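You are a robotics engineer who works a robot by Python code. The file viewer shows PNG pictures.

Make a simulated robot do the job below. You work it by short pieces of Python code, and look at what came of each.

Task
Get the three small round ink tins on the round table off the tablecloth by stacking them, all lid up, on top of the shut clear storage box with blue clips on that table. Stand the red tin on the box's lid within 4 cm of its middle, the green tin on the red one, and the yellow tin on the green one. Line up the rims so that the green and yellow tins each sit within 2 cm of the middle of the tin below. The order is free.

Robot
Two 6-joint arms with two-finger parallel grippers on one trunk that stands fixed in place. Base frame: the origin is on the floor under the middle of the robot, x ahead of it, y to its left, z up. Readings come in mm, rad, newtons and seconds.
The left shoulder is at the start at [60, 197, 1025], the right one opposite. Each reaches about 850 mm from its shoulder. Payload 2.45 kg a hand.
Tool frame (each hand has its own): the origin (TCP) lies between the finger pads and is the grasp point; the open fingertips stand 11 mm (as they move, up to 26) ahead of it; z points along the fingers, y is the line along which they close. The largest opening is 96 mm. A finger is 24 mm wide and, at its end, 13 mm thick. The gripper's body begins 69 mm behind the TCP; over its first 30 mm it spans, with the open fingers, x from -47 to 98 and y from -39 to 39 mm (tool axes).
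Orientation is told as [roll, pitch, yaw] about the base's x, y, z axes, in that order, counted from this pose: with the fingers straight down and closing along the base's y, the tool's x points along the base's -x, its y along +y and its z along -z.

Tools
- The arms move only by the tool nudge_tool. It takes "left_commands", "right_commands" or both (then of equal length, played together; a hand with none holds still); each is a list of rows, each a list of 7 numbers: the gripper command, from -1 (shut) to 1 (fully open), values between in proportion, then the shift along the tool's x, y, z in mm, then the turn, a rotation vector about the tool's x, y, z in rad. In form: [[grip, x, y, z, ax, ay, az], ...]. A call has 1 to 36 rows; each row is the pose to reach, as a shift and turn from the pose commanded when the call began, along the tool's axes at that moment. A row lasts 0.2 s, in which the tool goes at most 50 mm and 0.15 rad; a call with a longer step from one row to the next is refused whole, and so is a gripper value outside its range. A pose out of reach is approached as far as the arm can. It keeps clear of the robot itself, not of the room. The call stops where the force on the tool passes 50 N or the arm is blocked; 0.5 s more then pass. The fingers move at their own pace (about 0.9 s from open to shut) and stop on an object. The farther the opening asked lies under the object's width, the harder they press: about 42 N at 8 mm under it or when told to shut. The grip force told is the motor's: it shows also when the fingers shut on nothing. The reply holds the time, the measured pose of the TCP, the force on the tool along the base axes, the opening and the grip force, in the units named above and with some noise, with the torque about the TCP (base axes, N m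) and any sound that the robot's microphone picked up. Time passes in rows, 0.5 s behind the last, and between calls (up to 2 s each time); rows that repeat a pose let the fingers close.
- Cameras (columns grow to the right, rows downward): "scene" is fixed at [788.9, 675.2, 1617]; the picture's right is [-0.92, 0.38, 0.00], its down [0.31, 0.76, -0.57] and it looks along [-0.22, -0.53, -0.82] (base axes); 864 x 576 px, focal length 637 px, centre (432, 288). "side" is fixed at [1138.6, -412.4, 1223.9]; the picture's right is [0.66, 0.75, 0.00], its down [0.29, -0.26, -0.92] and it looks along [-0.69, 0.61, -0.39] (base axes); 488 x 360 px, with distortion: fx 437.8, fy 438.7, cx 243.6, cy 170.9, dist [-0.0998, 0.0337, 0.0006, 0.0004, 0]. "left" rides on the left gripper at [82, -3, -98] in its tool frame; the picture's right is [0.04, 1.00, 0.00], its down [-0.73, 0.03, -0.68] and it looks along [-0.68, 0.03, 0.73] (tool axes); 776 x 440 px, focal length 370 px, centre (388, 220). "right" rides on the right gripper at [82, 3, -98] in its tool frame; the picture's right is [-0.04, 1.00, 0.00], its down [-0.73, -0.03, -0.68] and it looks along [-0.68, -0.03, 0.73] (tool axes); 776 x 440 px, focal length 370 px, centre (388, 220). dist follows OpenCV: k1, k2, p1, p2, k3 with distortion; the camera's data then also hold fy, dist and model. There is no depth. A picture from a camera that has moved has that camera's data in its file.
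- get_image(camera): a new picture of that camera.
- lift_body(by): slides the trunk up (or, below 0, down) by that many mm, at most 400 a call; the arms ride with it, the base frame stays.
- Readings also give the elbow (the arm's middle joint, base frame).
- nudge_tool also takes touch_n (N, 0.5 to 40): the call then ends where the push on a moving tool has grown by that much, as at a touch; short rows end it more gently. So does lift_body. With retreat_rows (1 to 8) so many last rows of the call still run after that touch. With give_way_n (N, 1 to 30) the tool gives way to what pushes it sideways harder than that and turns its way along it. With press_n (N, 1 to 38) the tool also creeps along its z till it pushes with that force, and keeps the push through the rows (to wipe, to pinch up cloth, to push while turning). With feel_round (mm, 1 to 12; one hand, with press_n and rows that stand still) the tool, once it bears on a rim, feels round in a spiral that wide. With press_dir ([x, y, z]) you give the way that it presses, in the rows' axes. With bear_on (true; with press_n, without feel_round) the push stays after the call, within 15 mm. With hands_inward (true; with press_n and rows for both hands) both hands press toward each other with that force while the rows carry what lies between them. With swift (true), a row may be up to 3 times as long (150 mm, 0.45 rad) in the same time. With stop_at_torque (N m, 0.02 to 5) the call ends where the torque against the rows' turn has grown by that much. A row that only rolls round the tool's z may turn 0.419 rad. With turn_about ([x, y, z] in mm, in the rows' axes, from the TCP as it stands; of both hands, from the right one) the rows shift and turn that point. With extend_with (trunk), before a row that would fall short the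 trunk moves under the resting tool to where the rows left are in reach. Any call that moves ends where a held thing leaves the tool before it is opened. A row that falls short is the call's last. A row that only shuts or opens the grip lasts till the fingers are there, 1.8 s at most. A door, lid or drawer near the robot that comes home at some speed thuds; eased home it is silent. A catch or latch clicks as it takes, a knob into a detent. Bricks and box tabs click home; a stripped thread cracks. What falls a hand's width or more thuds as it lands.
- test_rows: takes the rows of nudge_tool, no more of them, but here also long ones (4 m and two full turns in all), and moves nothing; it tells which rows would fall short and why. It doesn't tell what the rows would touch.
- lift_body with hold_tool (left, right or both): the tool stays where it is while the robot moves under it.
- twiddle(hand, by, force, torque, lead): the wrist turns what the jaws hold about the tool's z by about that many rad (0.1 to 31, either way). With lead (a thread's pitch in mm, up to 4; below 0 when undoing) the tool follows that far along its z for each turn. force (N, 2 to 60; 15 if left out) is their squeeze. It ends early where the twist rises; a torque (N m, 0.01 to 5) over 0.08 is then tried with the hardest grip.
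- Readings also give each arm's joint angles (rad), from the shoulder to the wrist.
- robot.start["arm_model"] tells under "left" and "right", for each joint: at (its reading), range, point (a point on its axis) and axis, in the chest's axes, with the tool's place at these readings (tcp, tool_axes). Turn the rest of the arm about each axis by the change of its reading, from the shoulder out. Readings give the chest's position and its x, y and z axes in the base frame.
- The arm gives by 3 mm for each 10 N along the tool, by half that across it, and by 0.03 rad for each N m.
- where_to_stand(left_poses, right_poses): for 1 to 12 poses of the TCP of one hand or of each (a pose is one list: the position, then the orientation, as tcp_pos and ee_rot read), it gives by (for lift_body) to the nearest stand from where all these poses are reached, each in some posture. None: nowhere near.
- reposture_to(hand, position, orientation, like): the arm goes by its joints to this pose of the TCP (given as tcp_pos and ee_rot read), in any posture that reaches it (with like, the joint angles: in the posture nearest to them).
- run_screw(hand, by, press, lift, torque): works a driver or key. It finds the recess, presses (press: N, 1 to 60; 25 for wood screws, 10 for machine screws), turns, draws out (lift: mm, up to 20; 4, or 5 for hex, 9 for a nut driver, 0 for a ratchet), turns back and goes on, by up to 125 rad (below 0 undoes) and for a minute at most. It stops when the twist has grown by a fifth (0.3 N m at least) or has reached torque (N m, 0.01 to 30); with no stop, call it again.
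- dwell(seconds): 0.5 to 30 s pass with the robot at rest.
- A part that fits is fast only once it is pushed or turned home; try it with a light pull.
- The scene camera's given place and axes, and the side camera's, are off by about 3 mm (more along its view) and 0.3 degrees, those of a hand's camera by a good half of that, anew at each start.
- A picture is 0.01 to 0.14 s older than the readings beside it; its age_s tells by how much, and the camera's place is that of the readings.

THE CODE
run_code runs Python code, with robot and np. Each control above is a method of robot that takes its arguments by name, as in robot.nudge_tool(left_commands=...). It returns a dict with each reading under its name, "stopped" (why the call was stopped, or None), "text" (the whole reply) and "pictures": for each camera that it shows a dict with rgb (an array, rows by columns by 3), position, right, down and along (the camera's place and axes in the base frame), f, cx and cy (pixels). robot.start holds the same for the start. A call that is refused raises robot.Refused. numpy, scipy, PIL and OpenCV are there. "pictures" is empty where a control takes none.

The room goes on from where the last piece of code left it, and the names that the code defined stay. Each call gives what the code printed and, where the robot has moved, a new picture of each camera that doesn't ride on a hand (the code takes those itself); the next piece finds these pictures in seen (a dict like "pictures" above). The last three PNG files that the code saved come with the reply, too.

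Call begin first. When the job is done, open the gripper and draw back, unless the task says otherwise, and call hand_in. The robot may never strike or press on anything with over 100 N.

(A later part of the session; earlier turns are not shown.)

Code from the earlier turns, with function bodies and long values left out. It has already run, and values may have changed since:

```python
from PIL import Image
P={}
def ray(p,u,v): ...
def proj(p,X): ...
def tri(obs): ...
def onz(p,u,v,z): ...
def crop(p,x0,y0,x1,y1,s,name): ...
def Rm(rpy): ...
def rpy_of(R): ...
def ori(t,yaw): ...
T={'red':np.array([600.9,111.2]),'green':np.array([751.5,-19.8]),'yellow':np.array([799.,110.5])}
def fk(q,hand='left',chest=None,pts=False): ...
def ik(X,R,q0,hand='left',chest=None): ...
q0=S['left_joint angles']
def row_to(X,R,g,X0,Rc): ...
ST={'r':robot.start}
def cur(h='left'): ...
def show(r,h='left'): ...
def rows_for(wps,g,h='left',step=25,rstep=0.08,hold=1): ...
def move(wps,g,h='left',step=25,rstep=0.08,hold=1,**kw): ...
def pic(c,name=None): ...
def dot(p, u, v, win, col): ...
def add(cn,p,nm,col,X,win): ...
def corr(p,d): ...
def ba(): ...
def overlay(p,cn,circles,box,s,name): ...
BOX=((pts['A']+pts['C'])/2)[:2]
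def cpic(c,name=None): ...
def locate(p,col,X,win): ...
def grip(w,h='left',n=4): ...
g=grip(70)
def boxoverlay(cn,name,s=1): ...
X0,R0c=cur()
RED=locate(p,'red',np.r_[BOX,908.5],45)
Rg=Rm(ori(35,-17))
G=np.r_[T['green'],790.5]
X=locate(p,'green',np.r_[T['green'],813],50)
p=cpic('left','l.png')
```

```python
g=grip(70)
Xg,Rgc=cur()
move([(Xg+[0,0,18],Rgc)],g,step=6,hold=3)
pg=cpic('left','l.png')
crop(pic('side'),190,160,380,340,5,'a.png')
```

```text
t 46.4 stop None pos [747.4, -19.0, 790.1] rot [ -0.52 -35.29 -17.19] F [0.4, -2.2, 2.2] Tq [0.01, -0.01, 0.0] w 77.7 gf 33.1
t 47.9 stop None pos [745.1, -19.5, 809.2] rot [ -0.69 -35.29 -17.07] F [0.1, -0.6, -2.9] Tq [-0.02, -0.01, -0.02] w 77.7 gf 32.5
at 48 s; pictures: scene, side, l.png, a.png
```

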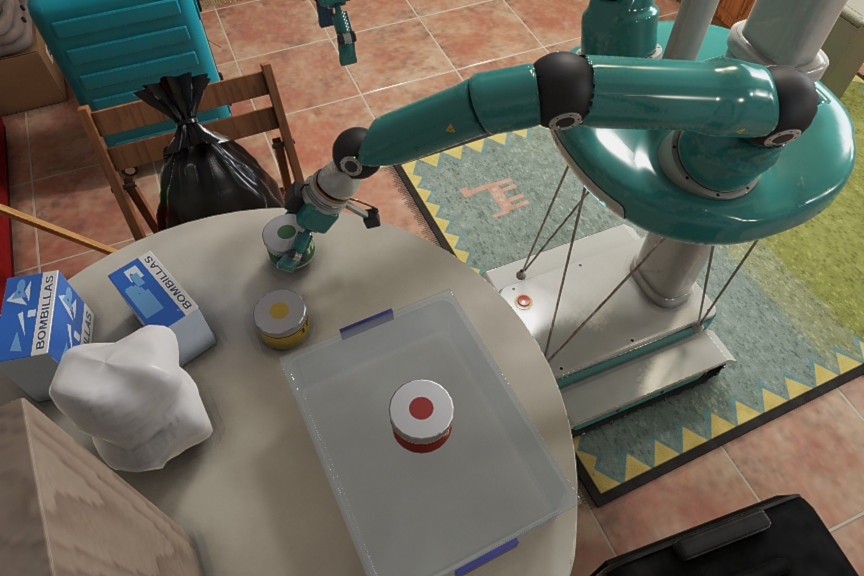

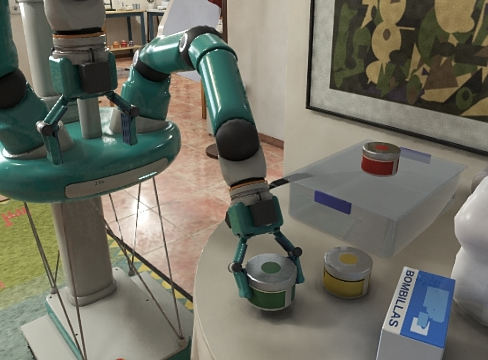

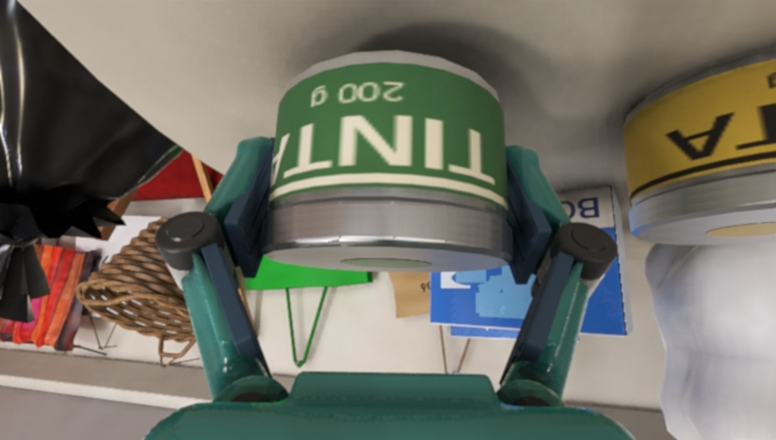

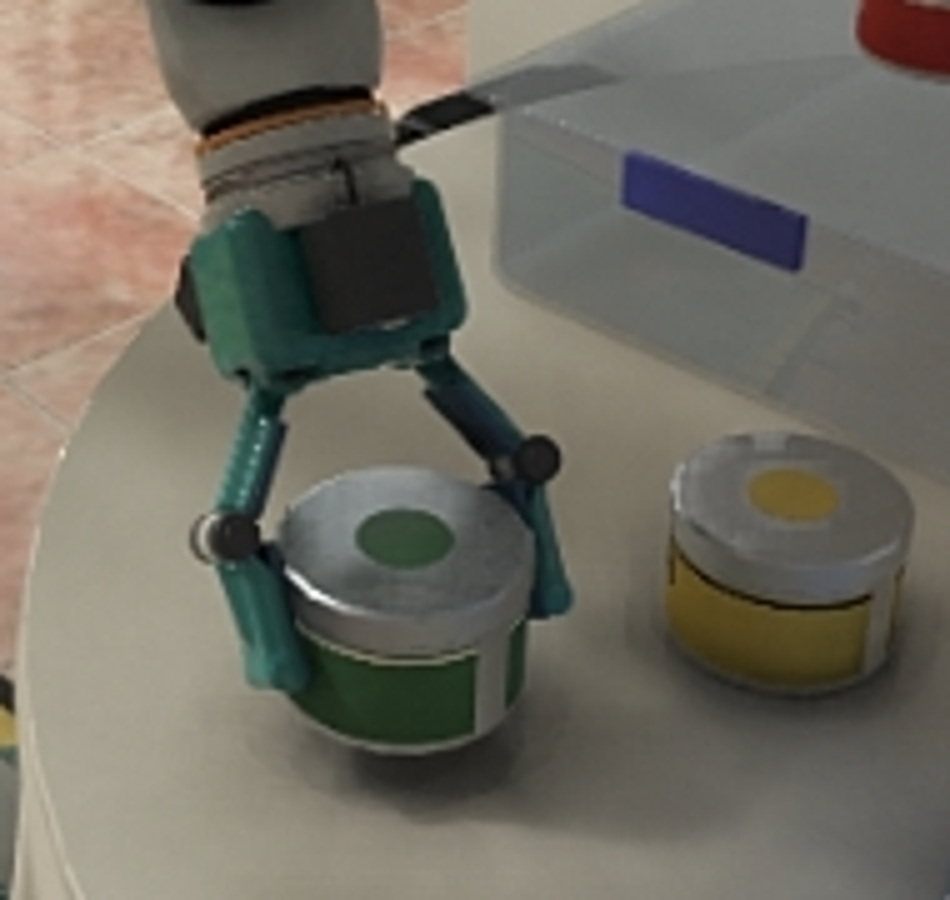

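```python
def fixed_loc(col,X):
    a,b=cpic('scene'),cpic('side')
    o=[(a,*dot(a,*proj(a,X),20,col)[:2]),(b,*dot(b,*proj(b,X),9,col)[:2])]
    return tri(o),onz(*o[0],X[2])
move([(np.array([735,-15,880.]),Rg),(np.array([690,40,975.]),Rm(ori(35,-12)))],g,step=22)
print('red now',fixed_loc('red',RED))
Rs=Rm(ori(35,10))
move([(np.r_[RED[:2],975],Rs)],g,step=22,hold=2)
p=cpic('left','l.png')
crop(pic('side'),300,60,460,200,6,'a.png')
crop(pic('scene'),340,300,520,480,5,'b.png')
```

```text
t 50.9 stop None pos [690.9, 38.9, 974.6] rot [  0.23 -34.89 -12.15] F [0.0, -0.4, -2.3] Tq [0.02, 0.01, 0.01] w 77.7 gf 32.4
red now ((array([675.13, 377.68, 908.9 ]), [array([-0.1,  0. ]), array([-0., -0.])]), array([674.99, 377.47, 908.5 ]))
t 56.0 stop None pos [675.3, 378.1, 974.8] rot [ -0.17 -35.07  10.37] F [1.6, -0.1, -2.2] Tq [0.01, -0.02, 0.04] w 77.7 gf 32.5
at 56 s; pictures: scene, side, l.png, a.png, b.png
```

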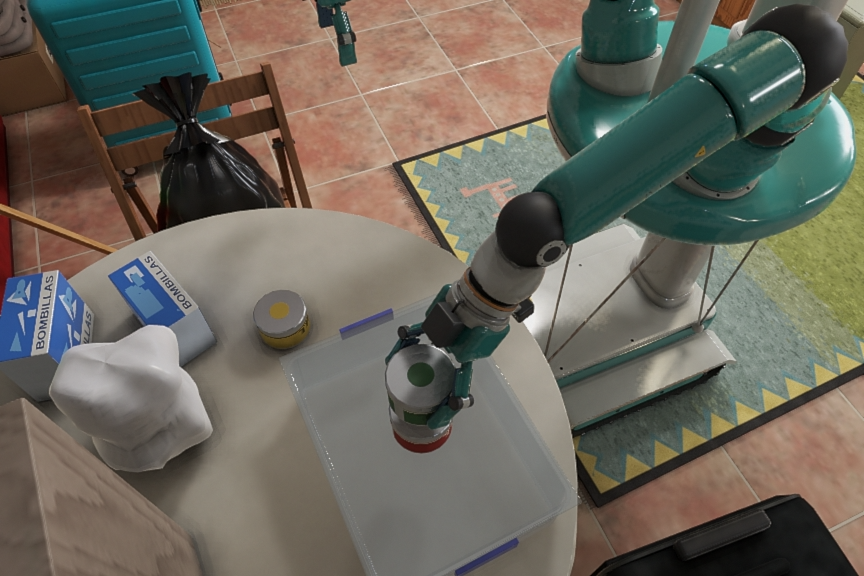

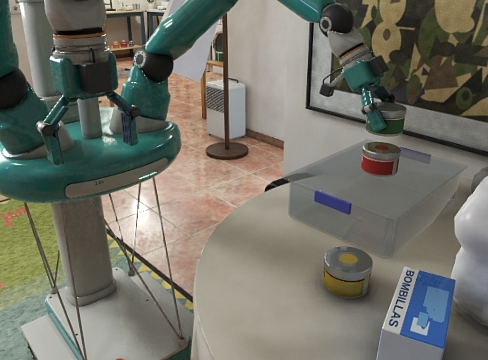

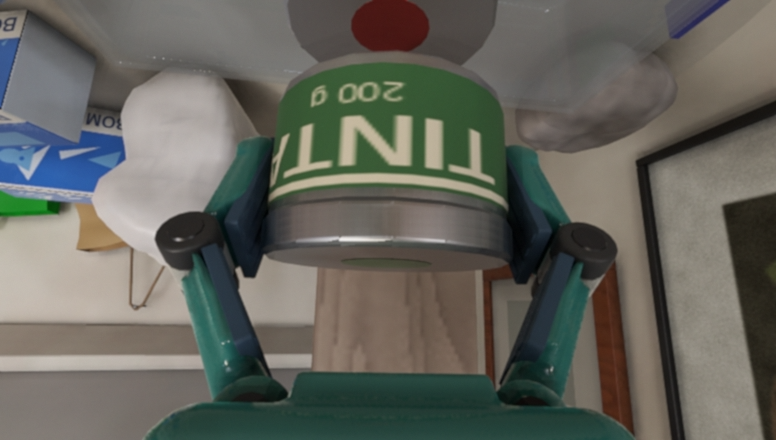

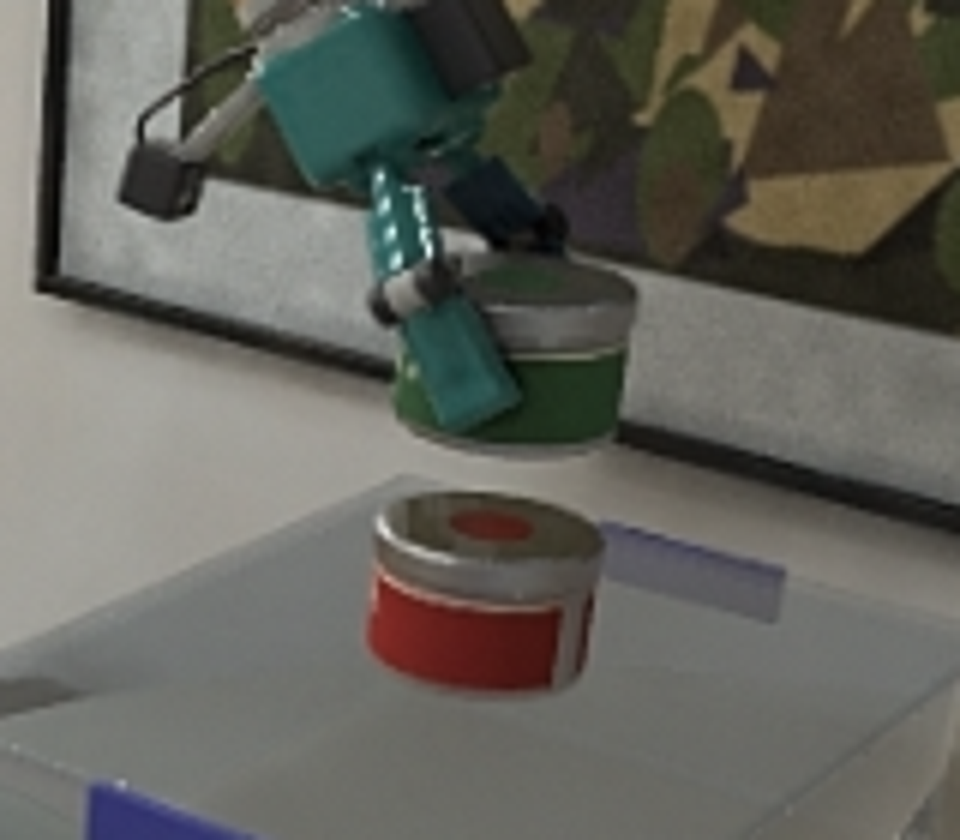

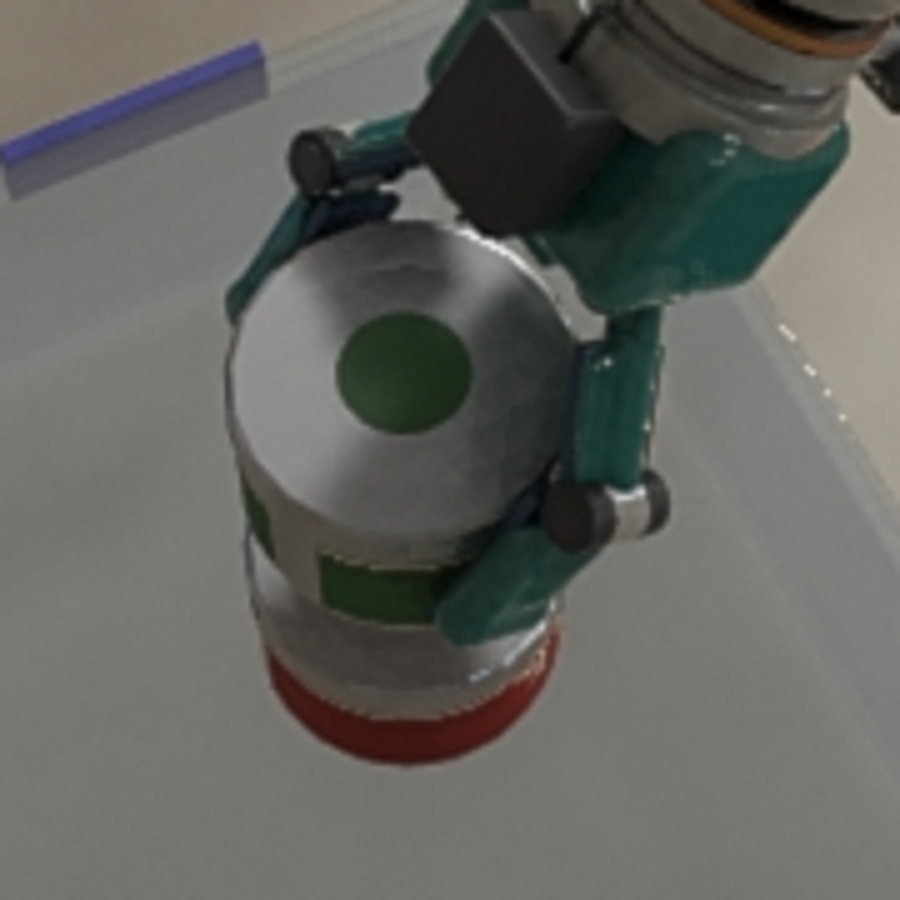

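```python
print('red by hand cam',locate(p,'red',RED,55))
a=cpic('scene'); print('green by scene',locate(a,'green',np.r_[RED[:2],cur()[0][2]+23],22))
RED=np.array([675.3,377.6,908.7])
move([(np.r_[RED[:2],945],Rs)],g,step=10,touch_n=4)
X0,R0c=cur()
move([(X0-[0,0,16],R0c)],g,step=1.5,touch_n=3.5)
ST['r']=robot.dwell(seconds=0.6); show(ST['r'])
a=cpic('scene'); print('green by scene',locate(a,'green',np.r_[RED[:2],958.7],22))
crop(pic('side'),300,60,460,200,6,'a.png')
```

```text
red by hand cam [671.58 376.72 908.5 ]
green by scene [674.77 378.62 997.8 ]
t 57.5 stop None pos [675.3, 379.3, 943.6] rot [ -0.11 -34.89   9.63] F [0.1, 0.1, -2.0] Tq [-0.04, 0.02, -0.01] w 77.7 gf 32.4
t 60.0 stop stopped in row 10 (left hand): the force on the tool changed by as much as was asked; the commanded pose now lies on the row's line, as far along as the tool got pos [675.2, 378.5, 938.1] rot [ -0.34 -35.07  10.03] F [0.5, 0.7, -1.7] Tq [-0.02, -0.01, -0.02] w 77.7 gf 32.7
t 60.6 stop None pos [675.4, 378.1, 938.5] rot [  0.4  -34.95   9.51] F [0.4, -0.8, -1.0] Tq [-0.03, -0.03, 0.0] w 77.7 gf 33.2
green by scene [674.67 377.09 958.7 ]
at 61 s; pictures: scene, side, a.png
```

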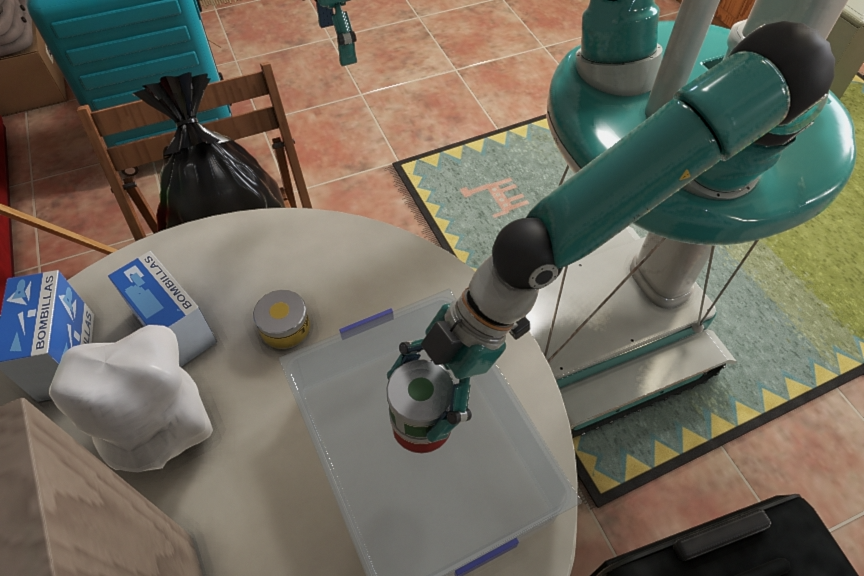

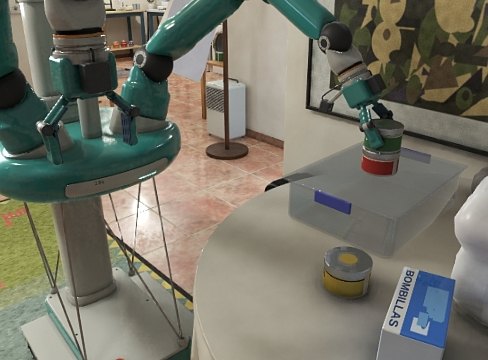

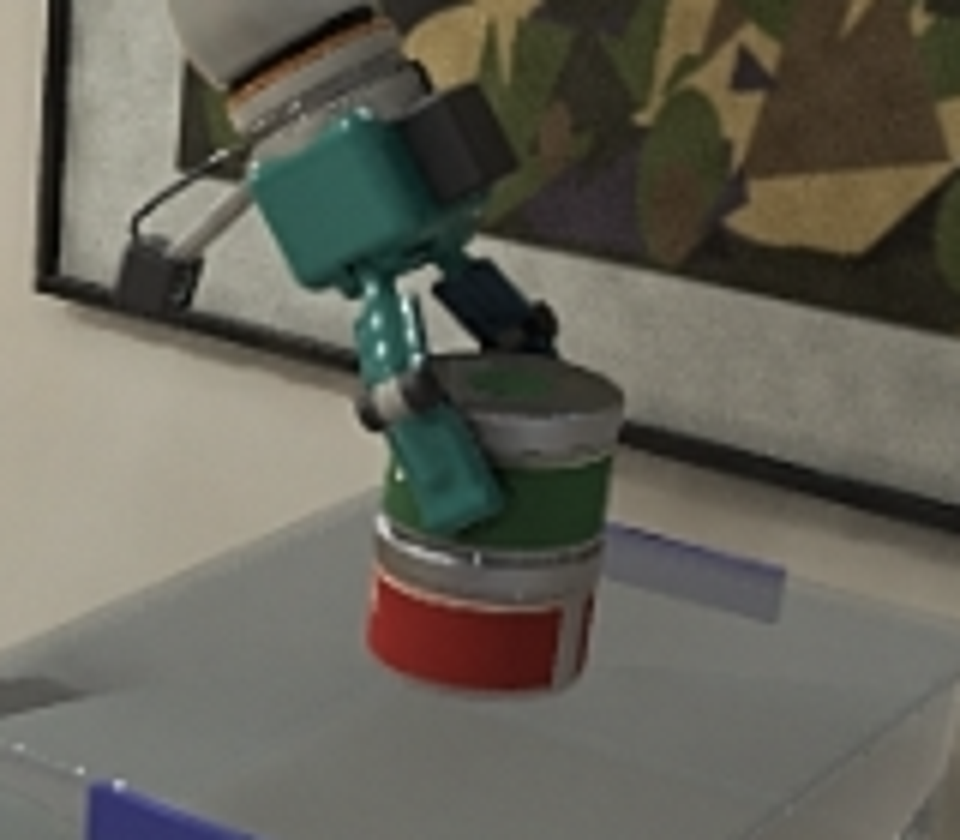

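```python
def seat(g):
    for i in range(3):
        X0,R0c=cur()
        r=move([(X0-[0,0,1.2],R0c)],g,step=1,hold=4)
        if r['left_contact_force'][2]>0.3: return True
    return False
assert seat(g)
grip(96,n=3)
X0,R0c=cur()
move([(X0-100*R0c[:,2],R0c)],1,step=13)
p=cpic('left','l.png')
a=cpic('scene'); GRN=locate(a,'green',np.r_[RED[:2],960],22); print('green scene',GRN,'hand',locate(p,'green',GRN,45))
print('yellow',fixed_loc('yellow',np.r_[T['yellow'],813]))
crop(pic('side'),300,60,460,200,6,'a.png')
```

```text
t 61.8 stop None pos [674.8, 378.1, 938.1] rot [ -0.17 -35.18   9.97] F [0.2, 0.6, 2.6] Tq [-0.15, -0.06, -0.01] w 77.7 gf 32.9
t 63.9 stop None pos [674.7, 377.8, 937.9] rot [ -0.23 -35.01   9.91] F [0.8, 0.3, -0.5] Tq [0.0, 0.04, -0.03] w 95.7 gf 0.0
t 66.6 stop None pos [619.3, 368.2, 1017.9] rot [ -0.23 -35.01   9.91] F [0.4, -0.1, 1.0] Tq [0.01, 0.05, 0.02] w 95.7 gf 0.1
green scene [674.41 377.71 960.  ] hand [673.93 378.43 960.  ]
yellow ((array([797.28, 109.68, 813.03]), [array([-0.2,  0.1]), array([-0.2, -0.1])]), array([796.98, 109.48, 813.  ]))
at 67 s; pictures: scene, side, l.png, a.png
```

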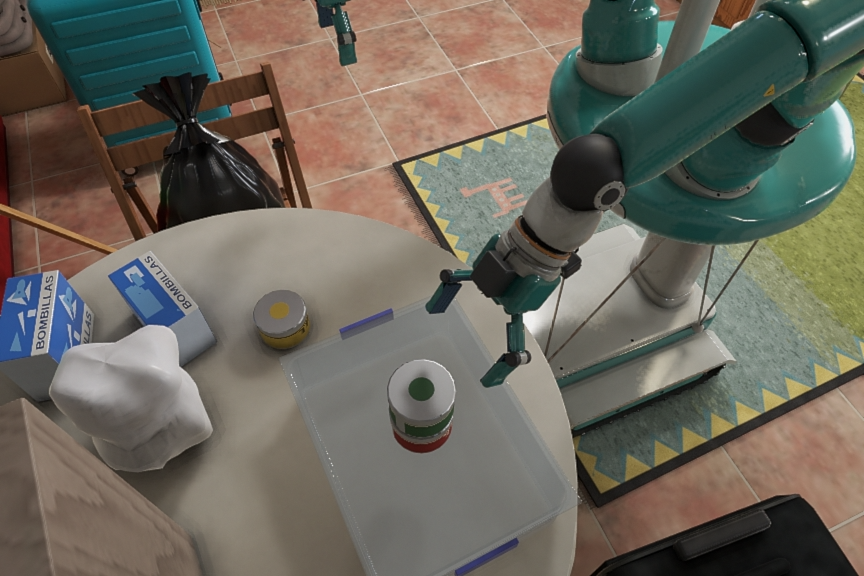

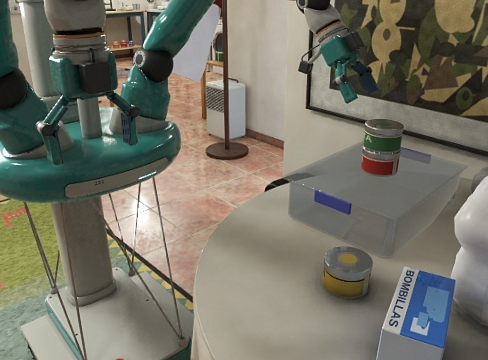

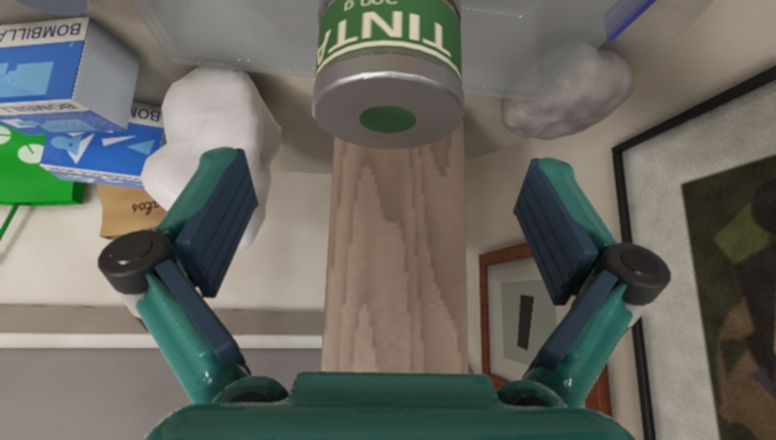

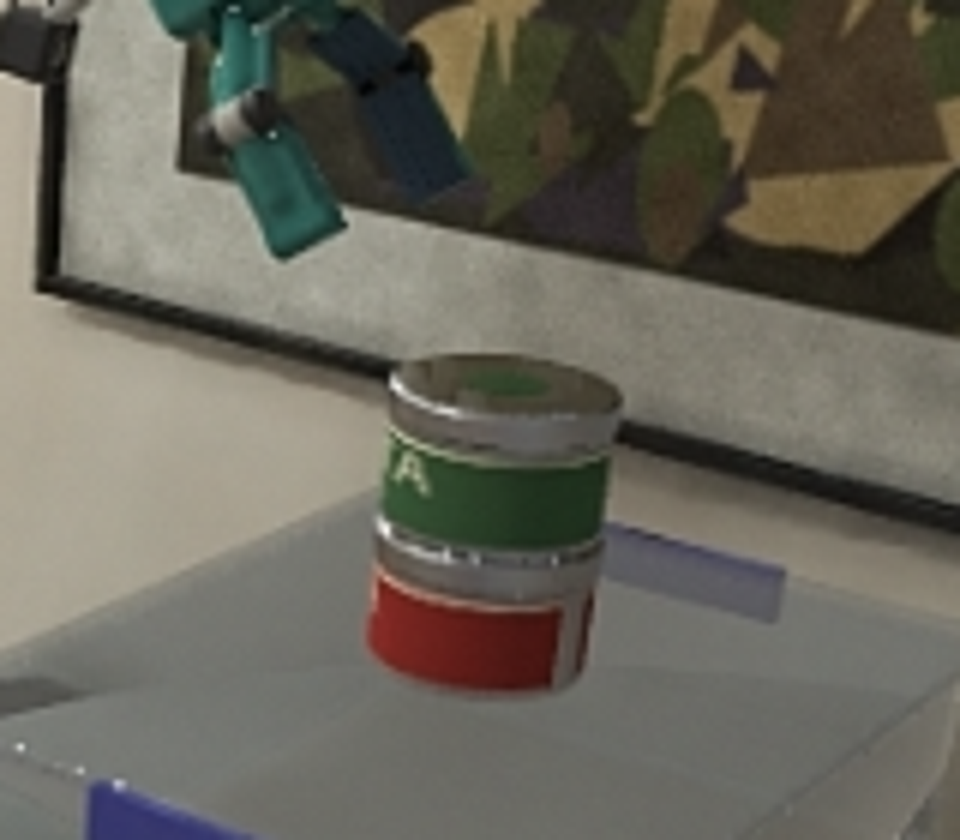

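```python
T['yellow']=np.array([797.2,109.4])
Ry=Rm(ori(40,-3)); G=np.r_[T['yellow'],790.5]
print(ik(G,Ry,q0))
move([(np.array([640,150,1010.]),Rm(ori(38,-3))),(G-170*Ry[:,2],Ry),(G-90*Ry[:,2],Ry)],1,step=25)
p=cpic('left','l.png')
print(locate(p,'yellow',np.r_[T['yellow'],813],45))
```

```text
(array([-0.09,  1.37,  0.  ,  0.75, -0.76,  0.43,  0.52]), np.float64(3.7160334032235475e-13))
t 71.6 stop None pos [739.3, 113.1, 856.9] rot [  0.4  -39.48  -3.15] F [0.0, 1.3, -0.3] Tq [-0.03, -0.03, -0.01] w 95.7 gf 0.0
[797.27 110.7  813.  ]
at 72 s; pictures: scene, side, l.png
```

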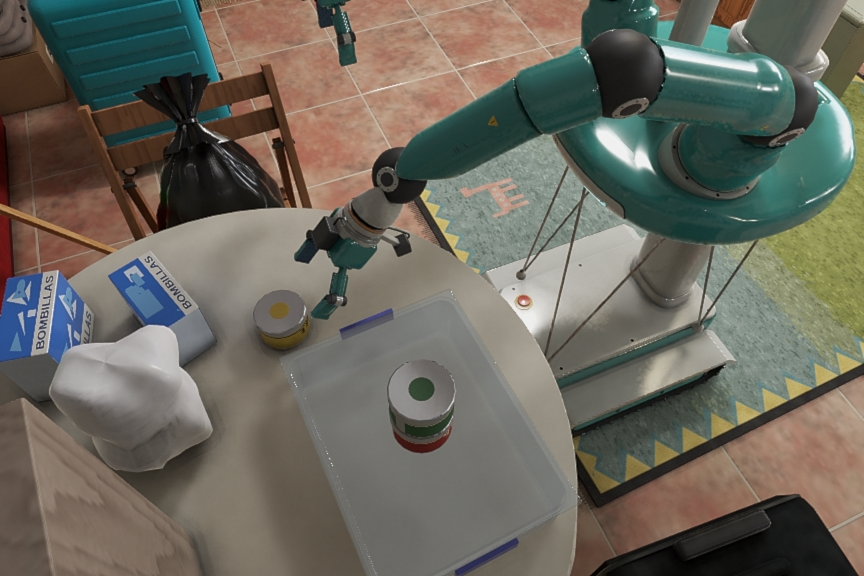

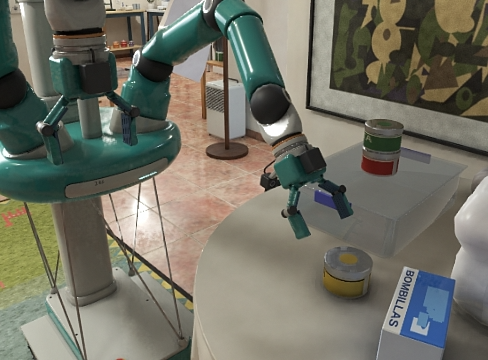

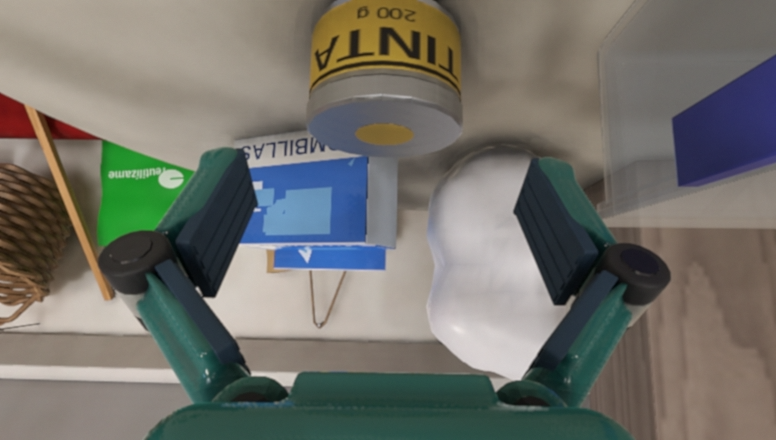

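```python
T['yellow']=np.array([797.2,109.8]); G=np.r_[T['yellow'],790.5]
move([(G-48*Ry[:,2],Ry)],1,step=10,touch_n=5)
p=cpic('left'); X=locate(p,'yellow',np.r_[T['yellow'],813],50); print(X)
assert np.linalg.norm(X[:2]-T['yellow'])<6
move([(G,Ry)],1,step=8,touch_n=5)
p=cpic('left','l.png')
crop(pic('side'),250,140,440,320,5,'a.png')
```

```text
t 73.7 stop None pos [767.5, 111.4, 828.1] rot [ -0.11 -40.16  -2.86] F [0.4, -1.6, -0.5] Tq [-0.01, -0.03, 0.04] w 95.7 gf 0.1
[797.87 110.07 813.  ]
t 76.3 stop None pos [796.6, 110.1, 789.7] rot [ -0.29 -40.22  -2.75] F [0.0, 0.3, 0.6] Tq [-0.02, -0.01, 0.02] w 95.7 gf 0.1
at 76 s; pictures: scene, side, l.png, a.png
```

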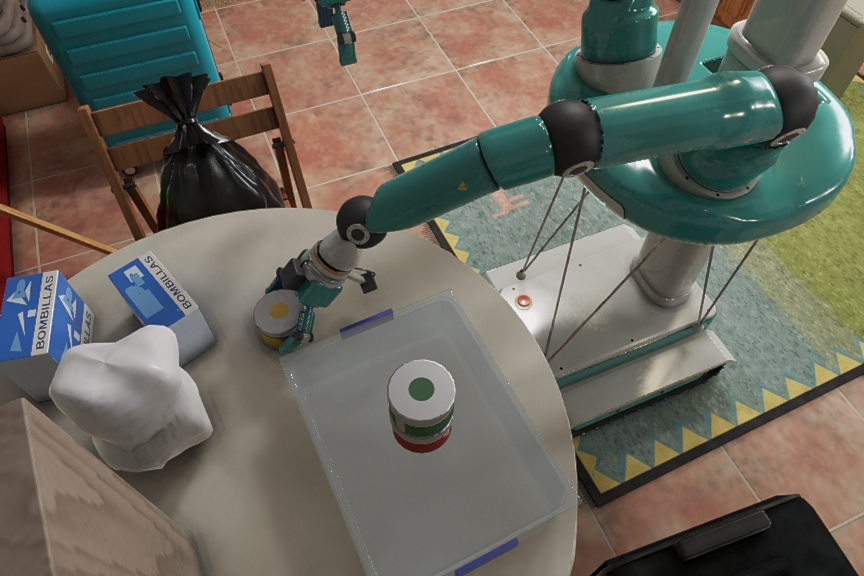

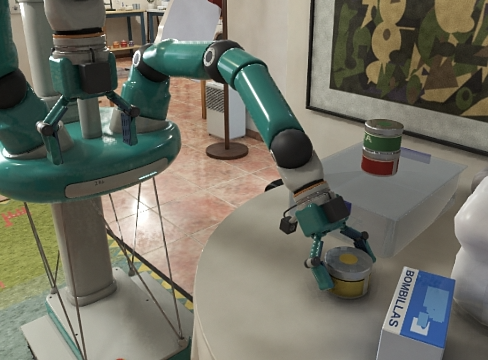

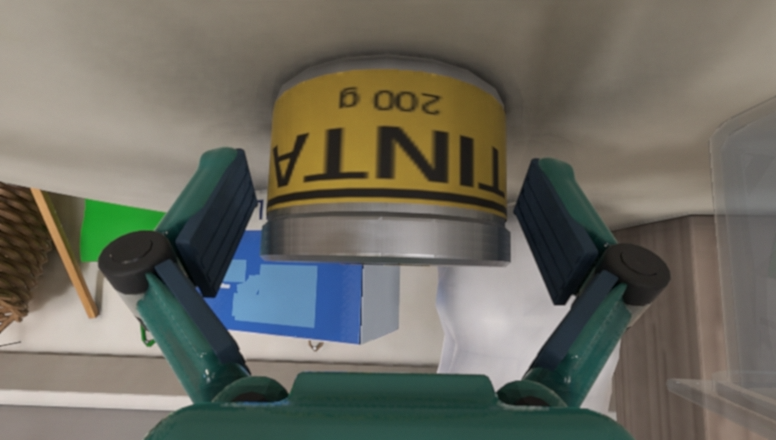

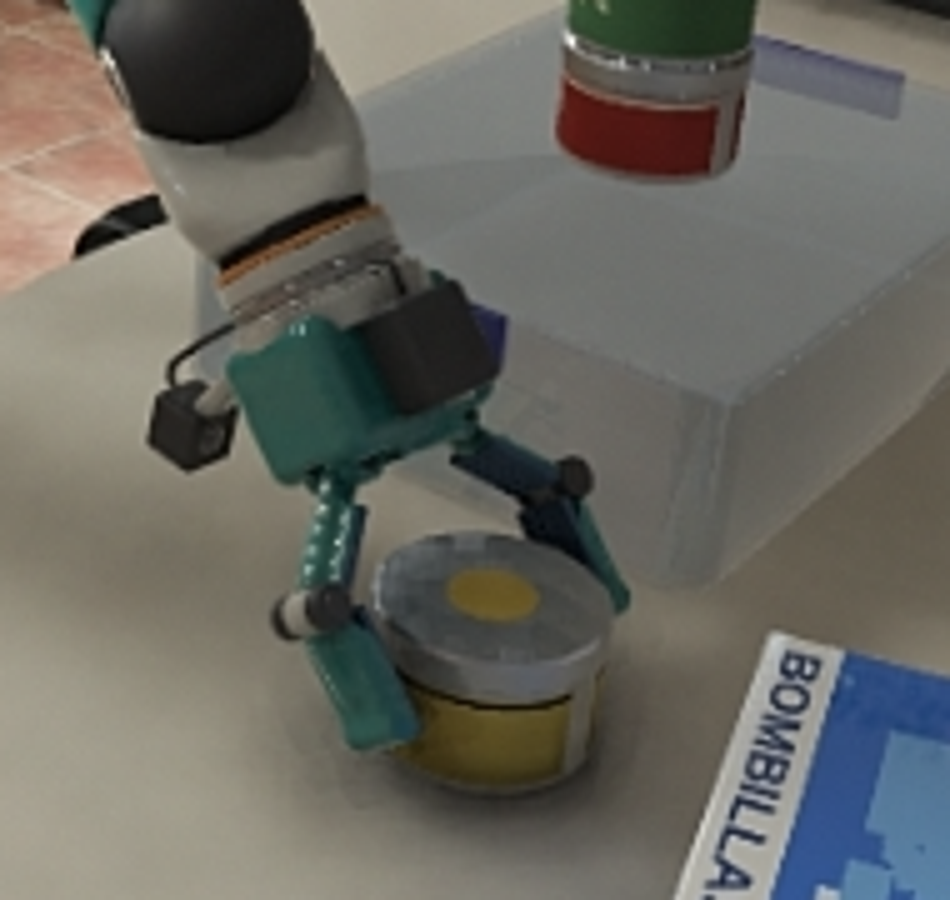

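```python
g=grip(70)
Xg,Rgc=cur()
r=move([(Xg+[0,0,18],Rgc)],g,step=6,hold=3)
assert r['left_contact_force'][2]<-1.2 and r['left_width']>74
move([(np.array([775,108,890.]),Ry),(np.array([695,125,1025.]),Ry)],g,step=22)
a=cpic('scene'); print('green scene',locate(a,'green',GRN,22),GRN)
p=cpic('left','l.png')
```

```text
t 77.6 stop None pos [797.5, 109.9, 790.8] rot [  0.06 -40.16  -3.09] F [-0.6, -0.5, 0.3] Tq [-0.07, 0.0, -0.02] w 77.7 gf 32.9
t 79.1 stop None pos [797.8, 110.6, 810.2] rot [  0.29 -40.28  -3.21] F [-0.1, 0.6, -1.7] Tq [0.0, -0.06, 0.04] w 77.7 gf 32.5
t 82.5 stop None pos [693.4, 126.1, 1023.1] rot [ -0.23 -40.05  -2.86] F [-0.4, -0.4, -2.3] Tq [-0.03, 0.02, 0.03] w 77.7 gf 32.3
green scene [674.21 377.67 960.  ] [674.41 377.71 960.  ]
at 83 s; pictures: scene, side, l.png
```

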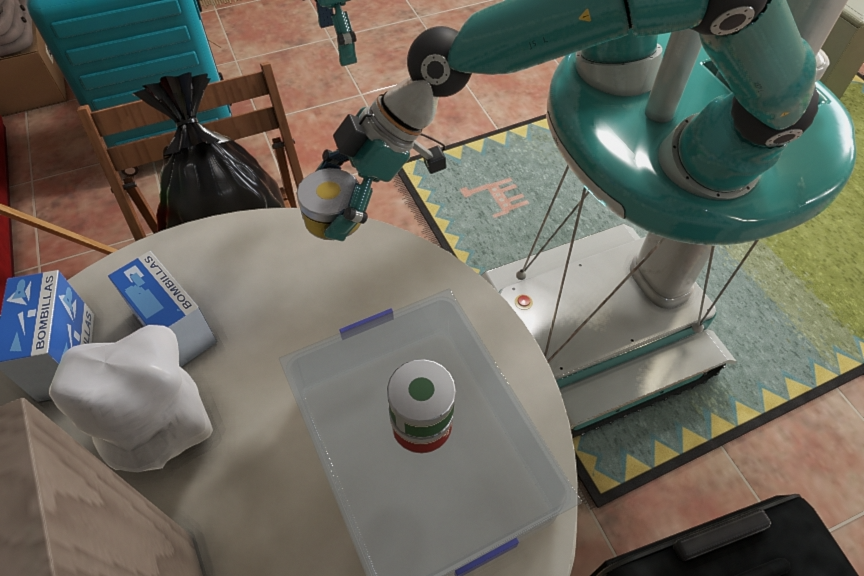

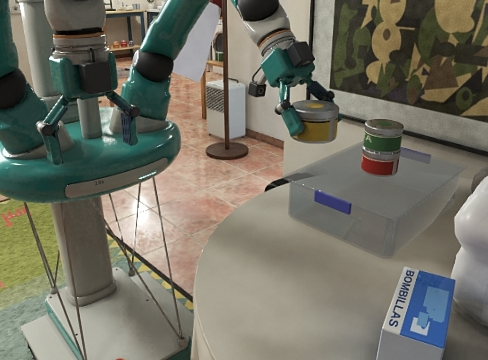

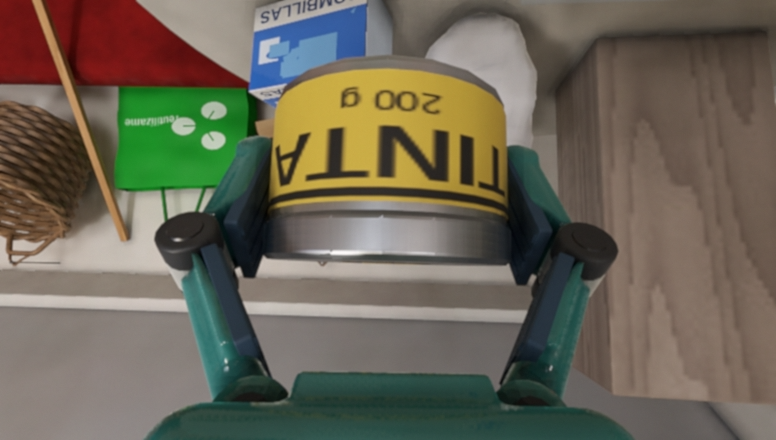

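```python
Rs=Rm(ori(40,10)); XY=np.array([674.6,377.7])
move([(np.r_[XY,1025],Rs)],g,step=20,hold=2)
a=cpic('scene'); print('yellow scene',locate(a,'yellow',np.r_[XY,cur()[0][2]+23],24))
p=cpic('left','l.png')
crop(pic('side'),300,50,460,190,6,'b.png')
move([(np.r_[XY,998],Rs)],g,step=10,touch_n=4)
X0,R0c=cur()
move([(X0-[0,0,16],R0c)],g,step=1.5,touch_n=3.5)
ST['r']=robot.dwell(seconds=0.6); show(ST['r'])
a=cpic('scene'); print('yellow scene',locate(a,'yellow',np.r_[XY,1011],24))
crop(pic('side'),300,50,460,190,6,'a.png')
```

```text
t 86.4 stop None pos [673.9, 377.5, 1024.8] rot [  0.29 -39.94   9.68] F [-0.1, 0.0, -2.1] Tq [-0.01, -0.01, 0.01] w 77.7 gf 33.4
yellow scene [ 673.77  377.08 1047.8 ]
t 87.9 stop None pos [675.1, 377.4, 997.4] rot [ -0.63 -39.88  10.31] F [-0.8, -0.3, -2.4] Tq [-0.02, 0.0, 0.0] w 77.7 gf 32.5
t 90.6 stop stopped in row 11 (left hand): the force on the tool changed by as much as was asked; the commanded pose now lies on the row's line, as far along as the tool got pos [675.5, 377.4, 990.1] rot [ -0.46 -39.94  10.2 ] F [-0.5, 0.4, -2.0] Tq [0.07, -0.07, 0.0] w 77.7 gf 33.3
t 91.2 stop None pos [675.5, 377.4, 990.1] rot [ -0.46 -39.94  10.2 ] F [-0.2, -0.7, -1.5] Tq [0.02, -0.04, 0.01] w 77.7 gf 32.7
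yellow scene [ 675.04  377.27 1011.  ]
at 91 s; pictures: scene, side, l.png, b.png, a.png
```

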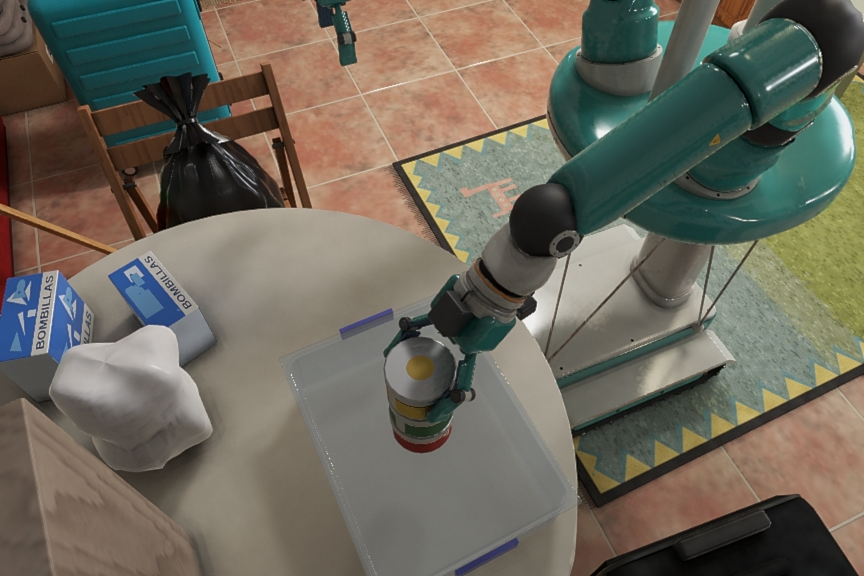

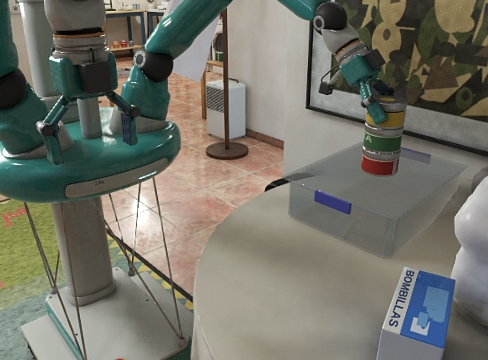

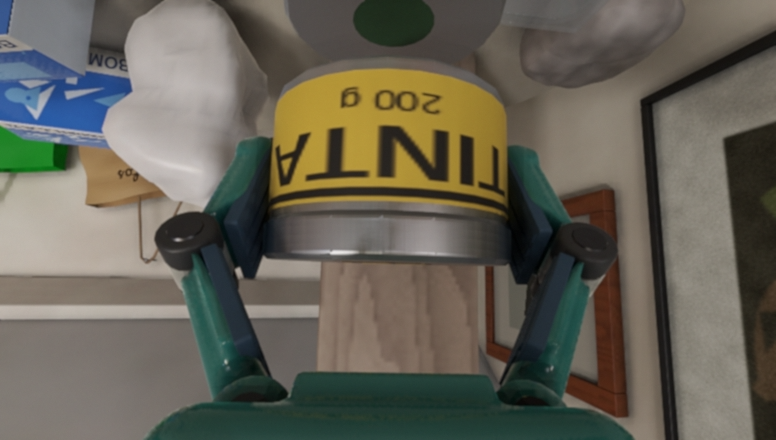

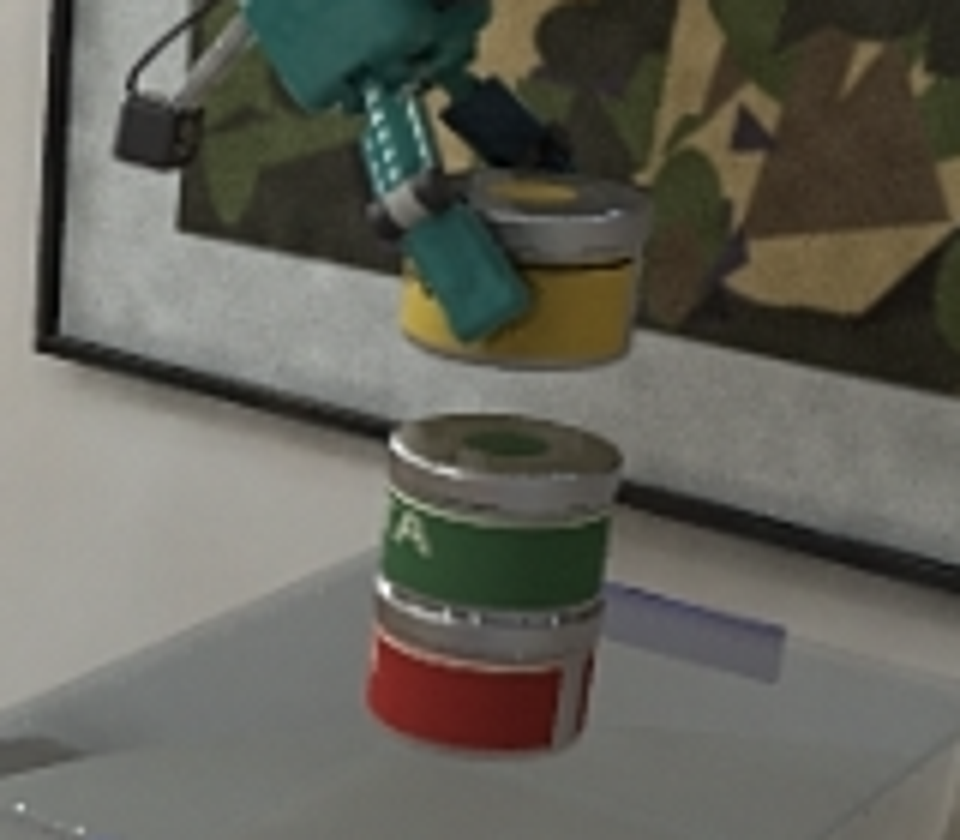

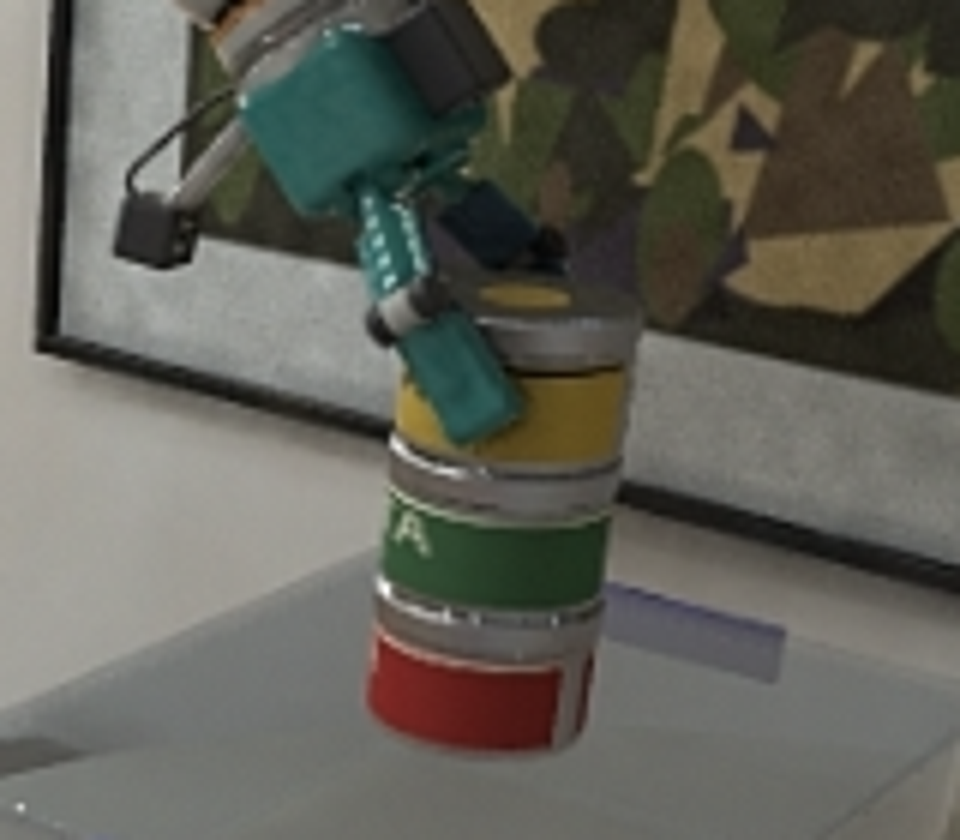

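```python
assert seat(g)
grip(96,n=3)
X0,R0c=cur()
move([(X0-105*R0c[:,2],R0c)],1,step=13)
p=cpic('left','l.png')
print('yellow hand',locate(p,'yellow',np.r_[XY,1012],45))
move([(np.array([470,300,1075.]),Rm(ori(15,5)))],1,step=22)
ST['r']=robot.dwell(seconds=3)
a=cpic('scene'); print('yellow scene',locate(a,'yellow',np.r_[XY,1012],24),'box mid',BOX)
cs=[(np.r_[BOX,z],39,c) for z,c in [(858,(255,0,255)),(909.5,(255,0,0)),(961,(0,255,0)),(1012.5,(0,255,255))]]
overlay(pic('side'),'side',cs,(330,80,440,190),8,'a.png')
s=pic('scene')['rgb']
Image.fromarray(((s.astype(float)+P['scene']['rgb'])/2).astype(np.uint8)).resize((1296,864)).save('b.png')
```

```text
t 92.4 stop None pos [675.6, 377.3, 990.0] rot [ -0.34 -39.94  10.08] F [-0.5, 0.6, 0.1] Tq [0.06, -0.03, 0.0] w 77.7 gf 32.3
t 93.7 stop None pos [675.2, 377.4, 989.9] rot [ -0.46 -40.11  10.14] F [1.1, 0.5, 4.5] Tq [0.09, 0.02, -0.02] w 77.7 gf 32.8
t 95.9 stop None pos [675.2, 377.1, 990.5] rot [ -0.4  -40.05   9.91] F [0.3, 0.4, -0.2] Tq [-0.02, 0.02, 0.0] w 95.6 gf 0.1
t 98.7 stop None pos [608.5, 365.2, 1066.8] rot [ -0.34 -39.88  10.54] F [0.0, -0.6, 0.7] Tq [-0.02, 0.0, -0.02] w 95.6 gf 0.0
yellow hand [ 675.06  377.7  1012.  ]
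t 101.3 stop None pos [469.3, 300.7, 1075.5] rot [ -0.11 -14.84   4.81] F [0.4, 0.7, -1.0] Tq [0.0, 0.03, -0.01] w 95.6 gf 0.0
yellow scene [ 674.72  377.6  1012.  ] box mid [675.56 376.78]
at 104 s; pictures: scene, side, l.png, a.png, b.png
```

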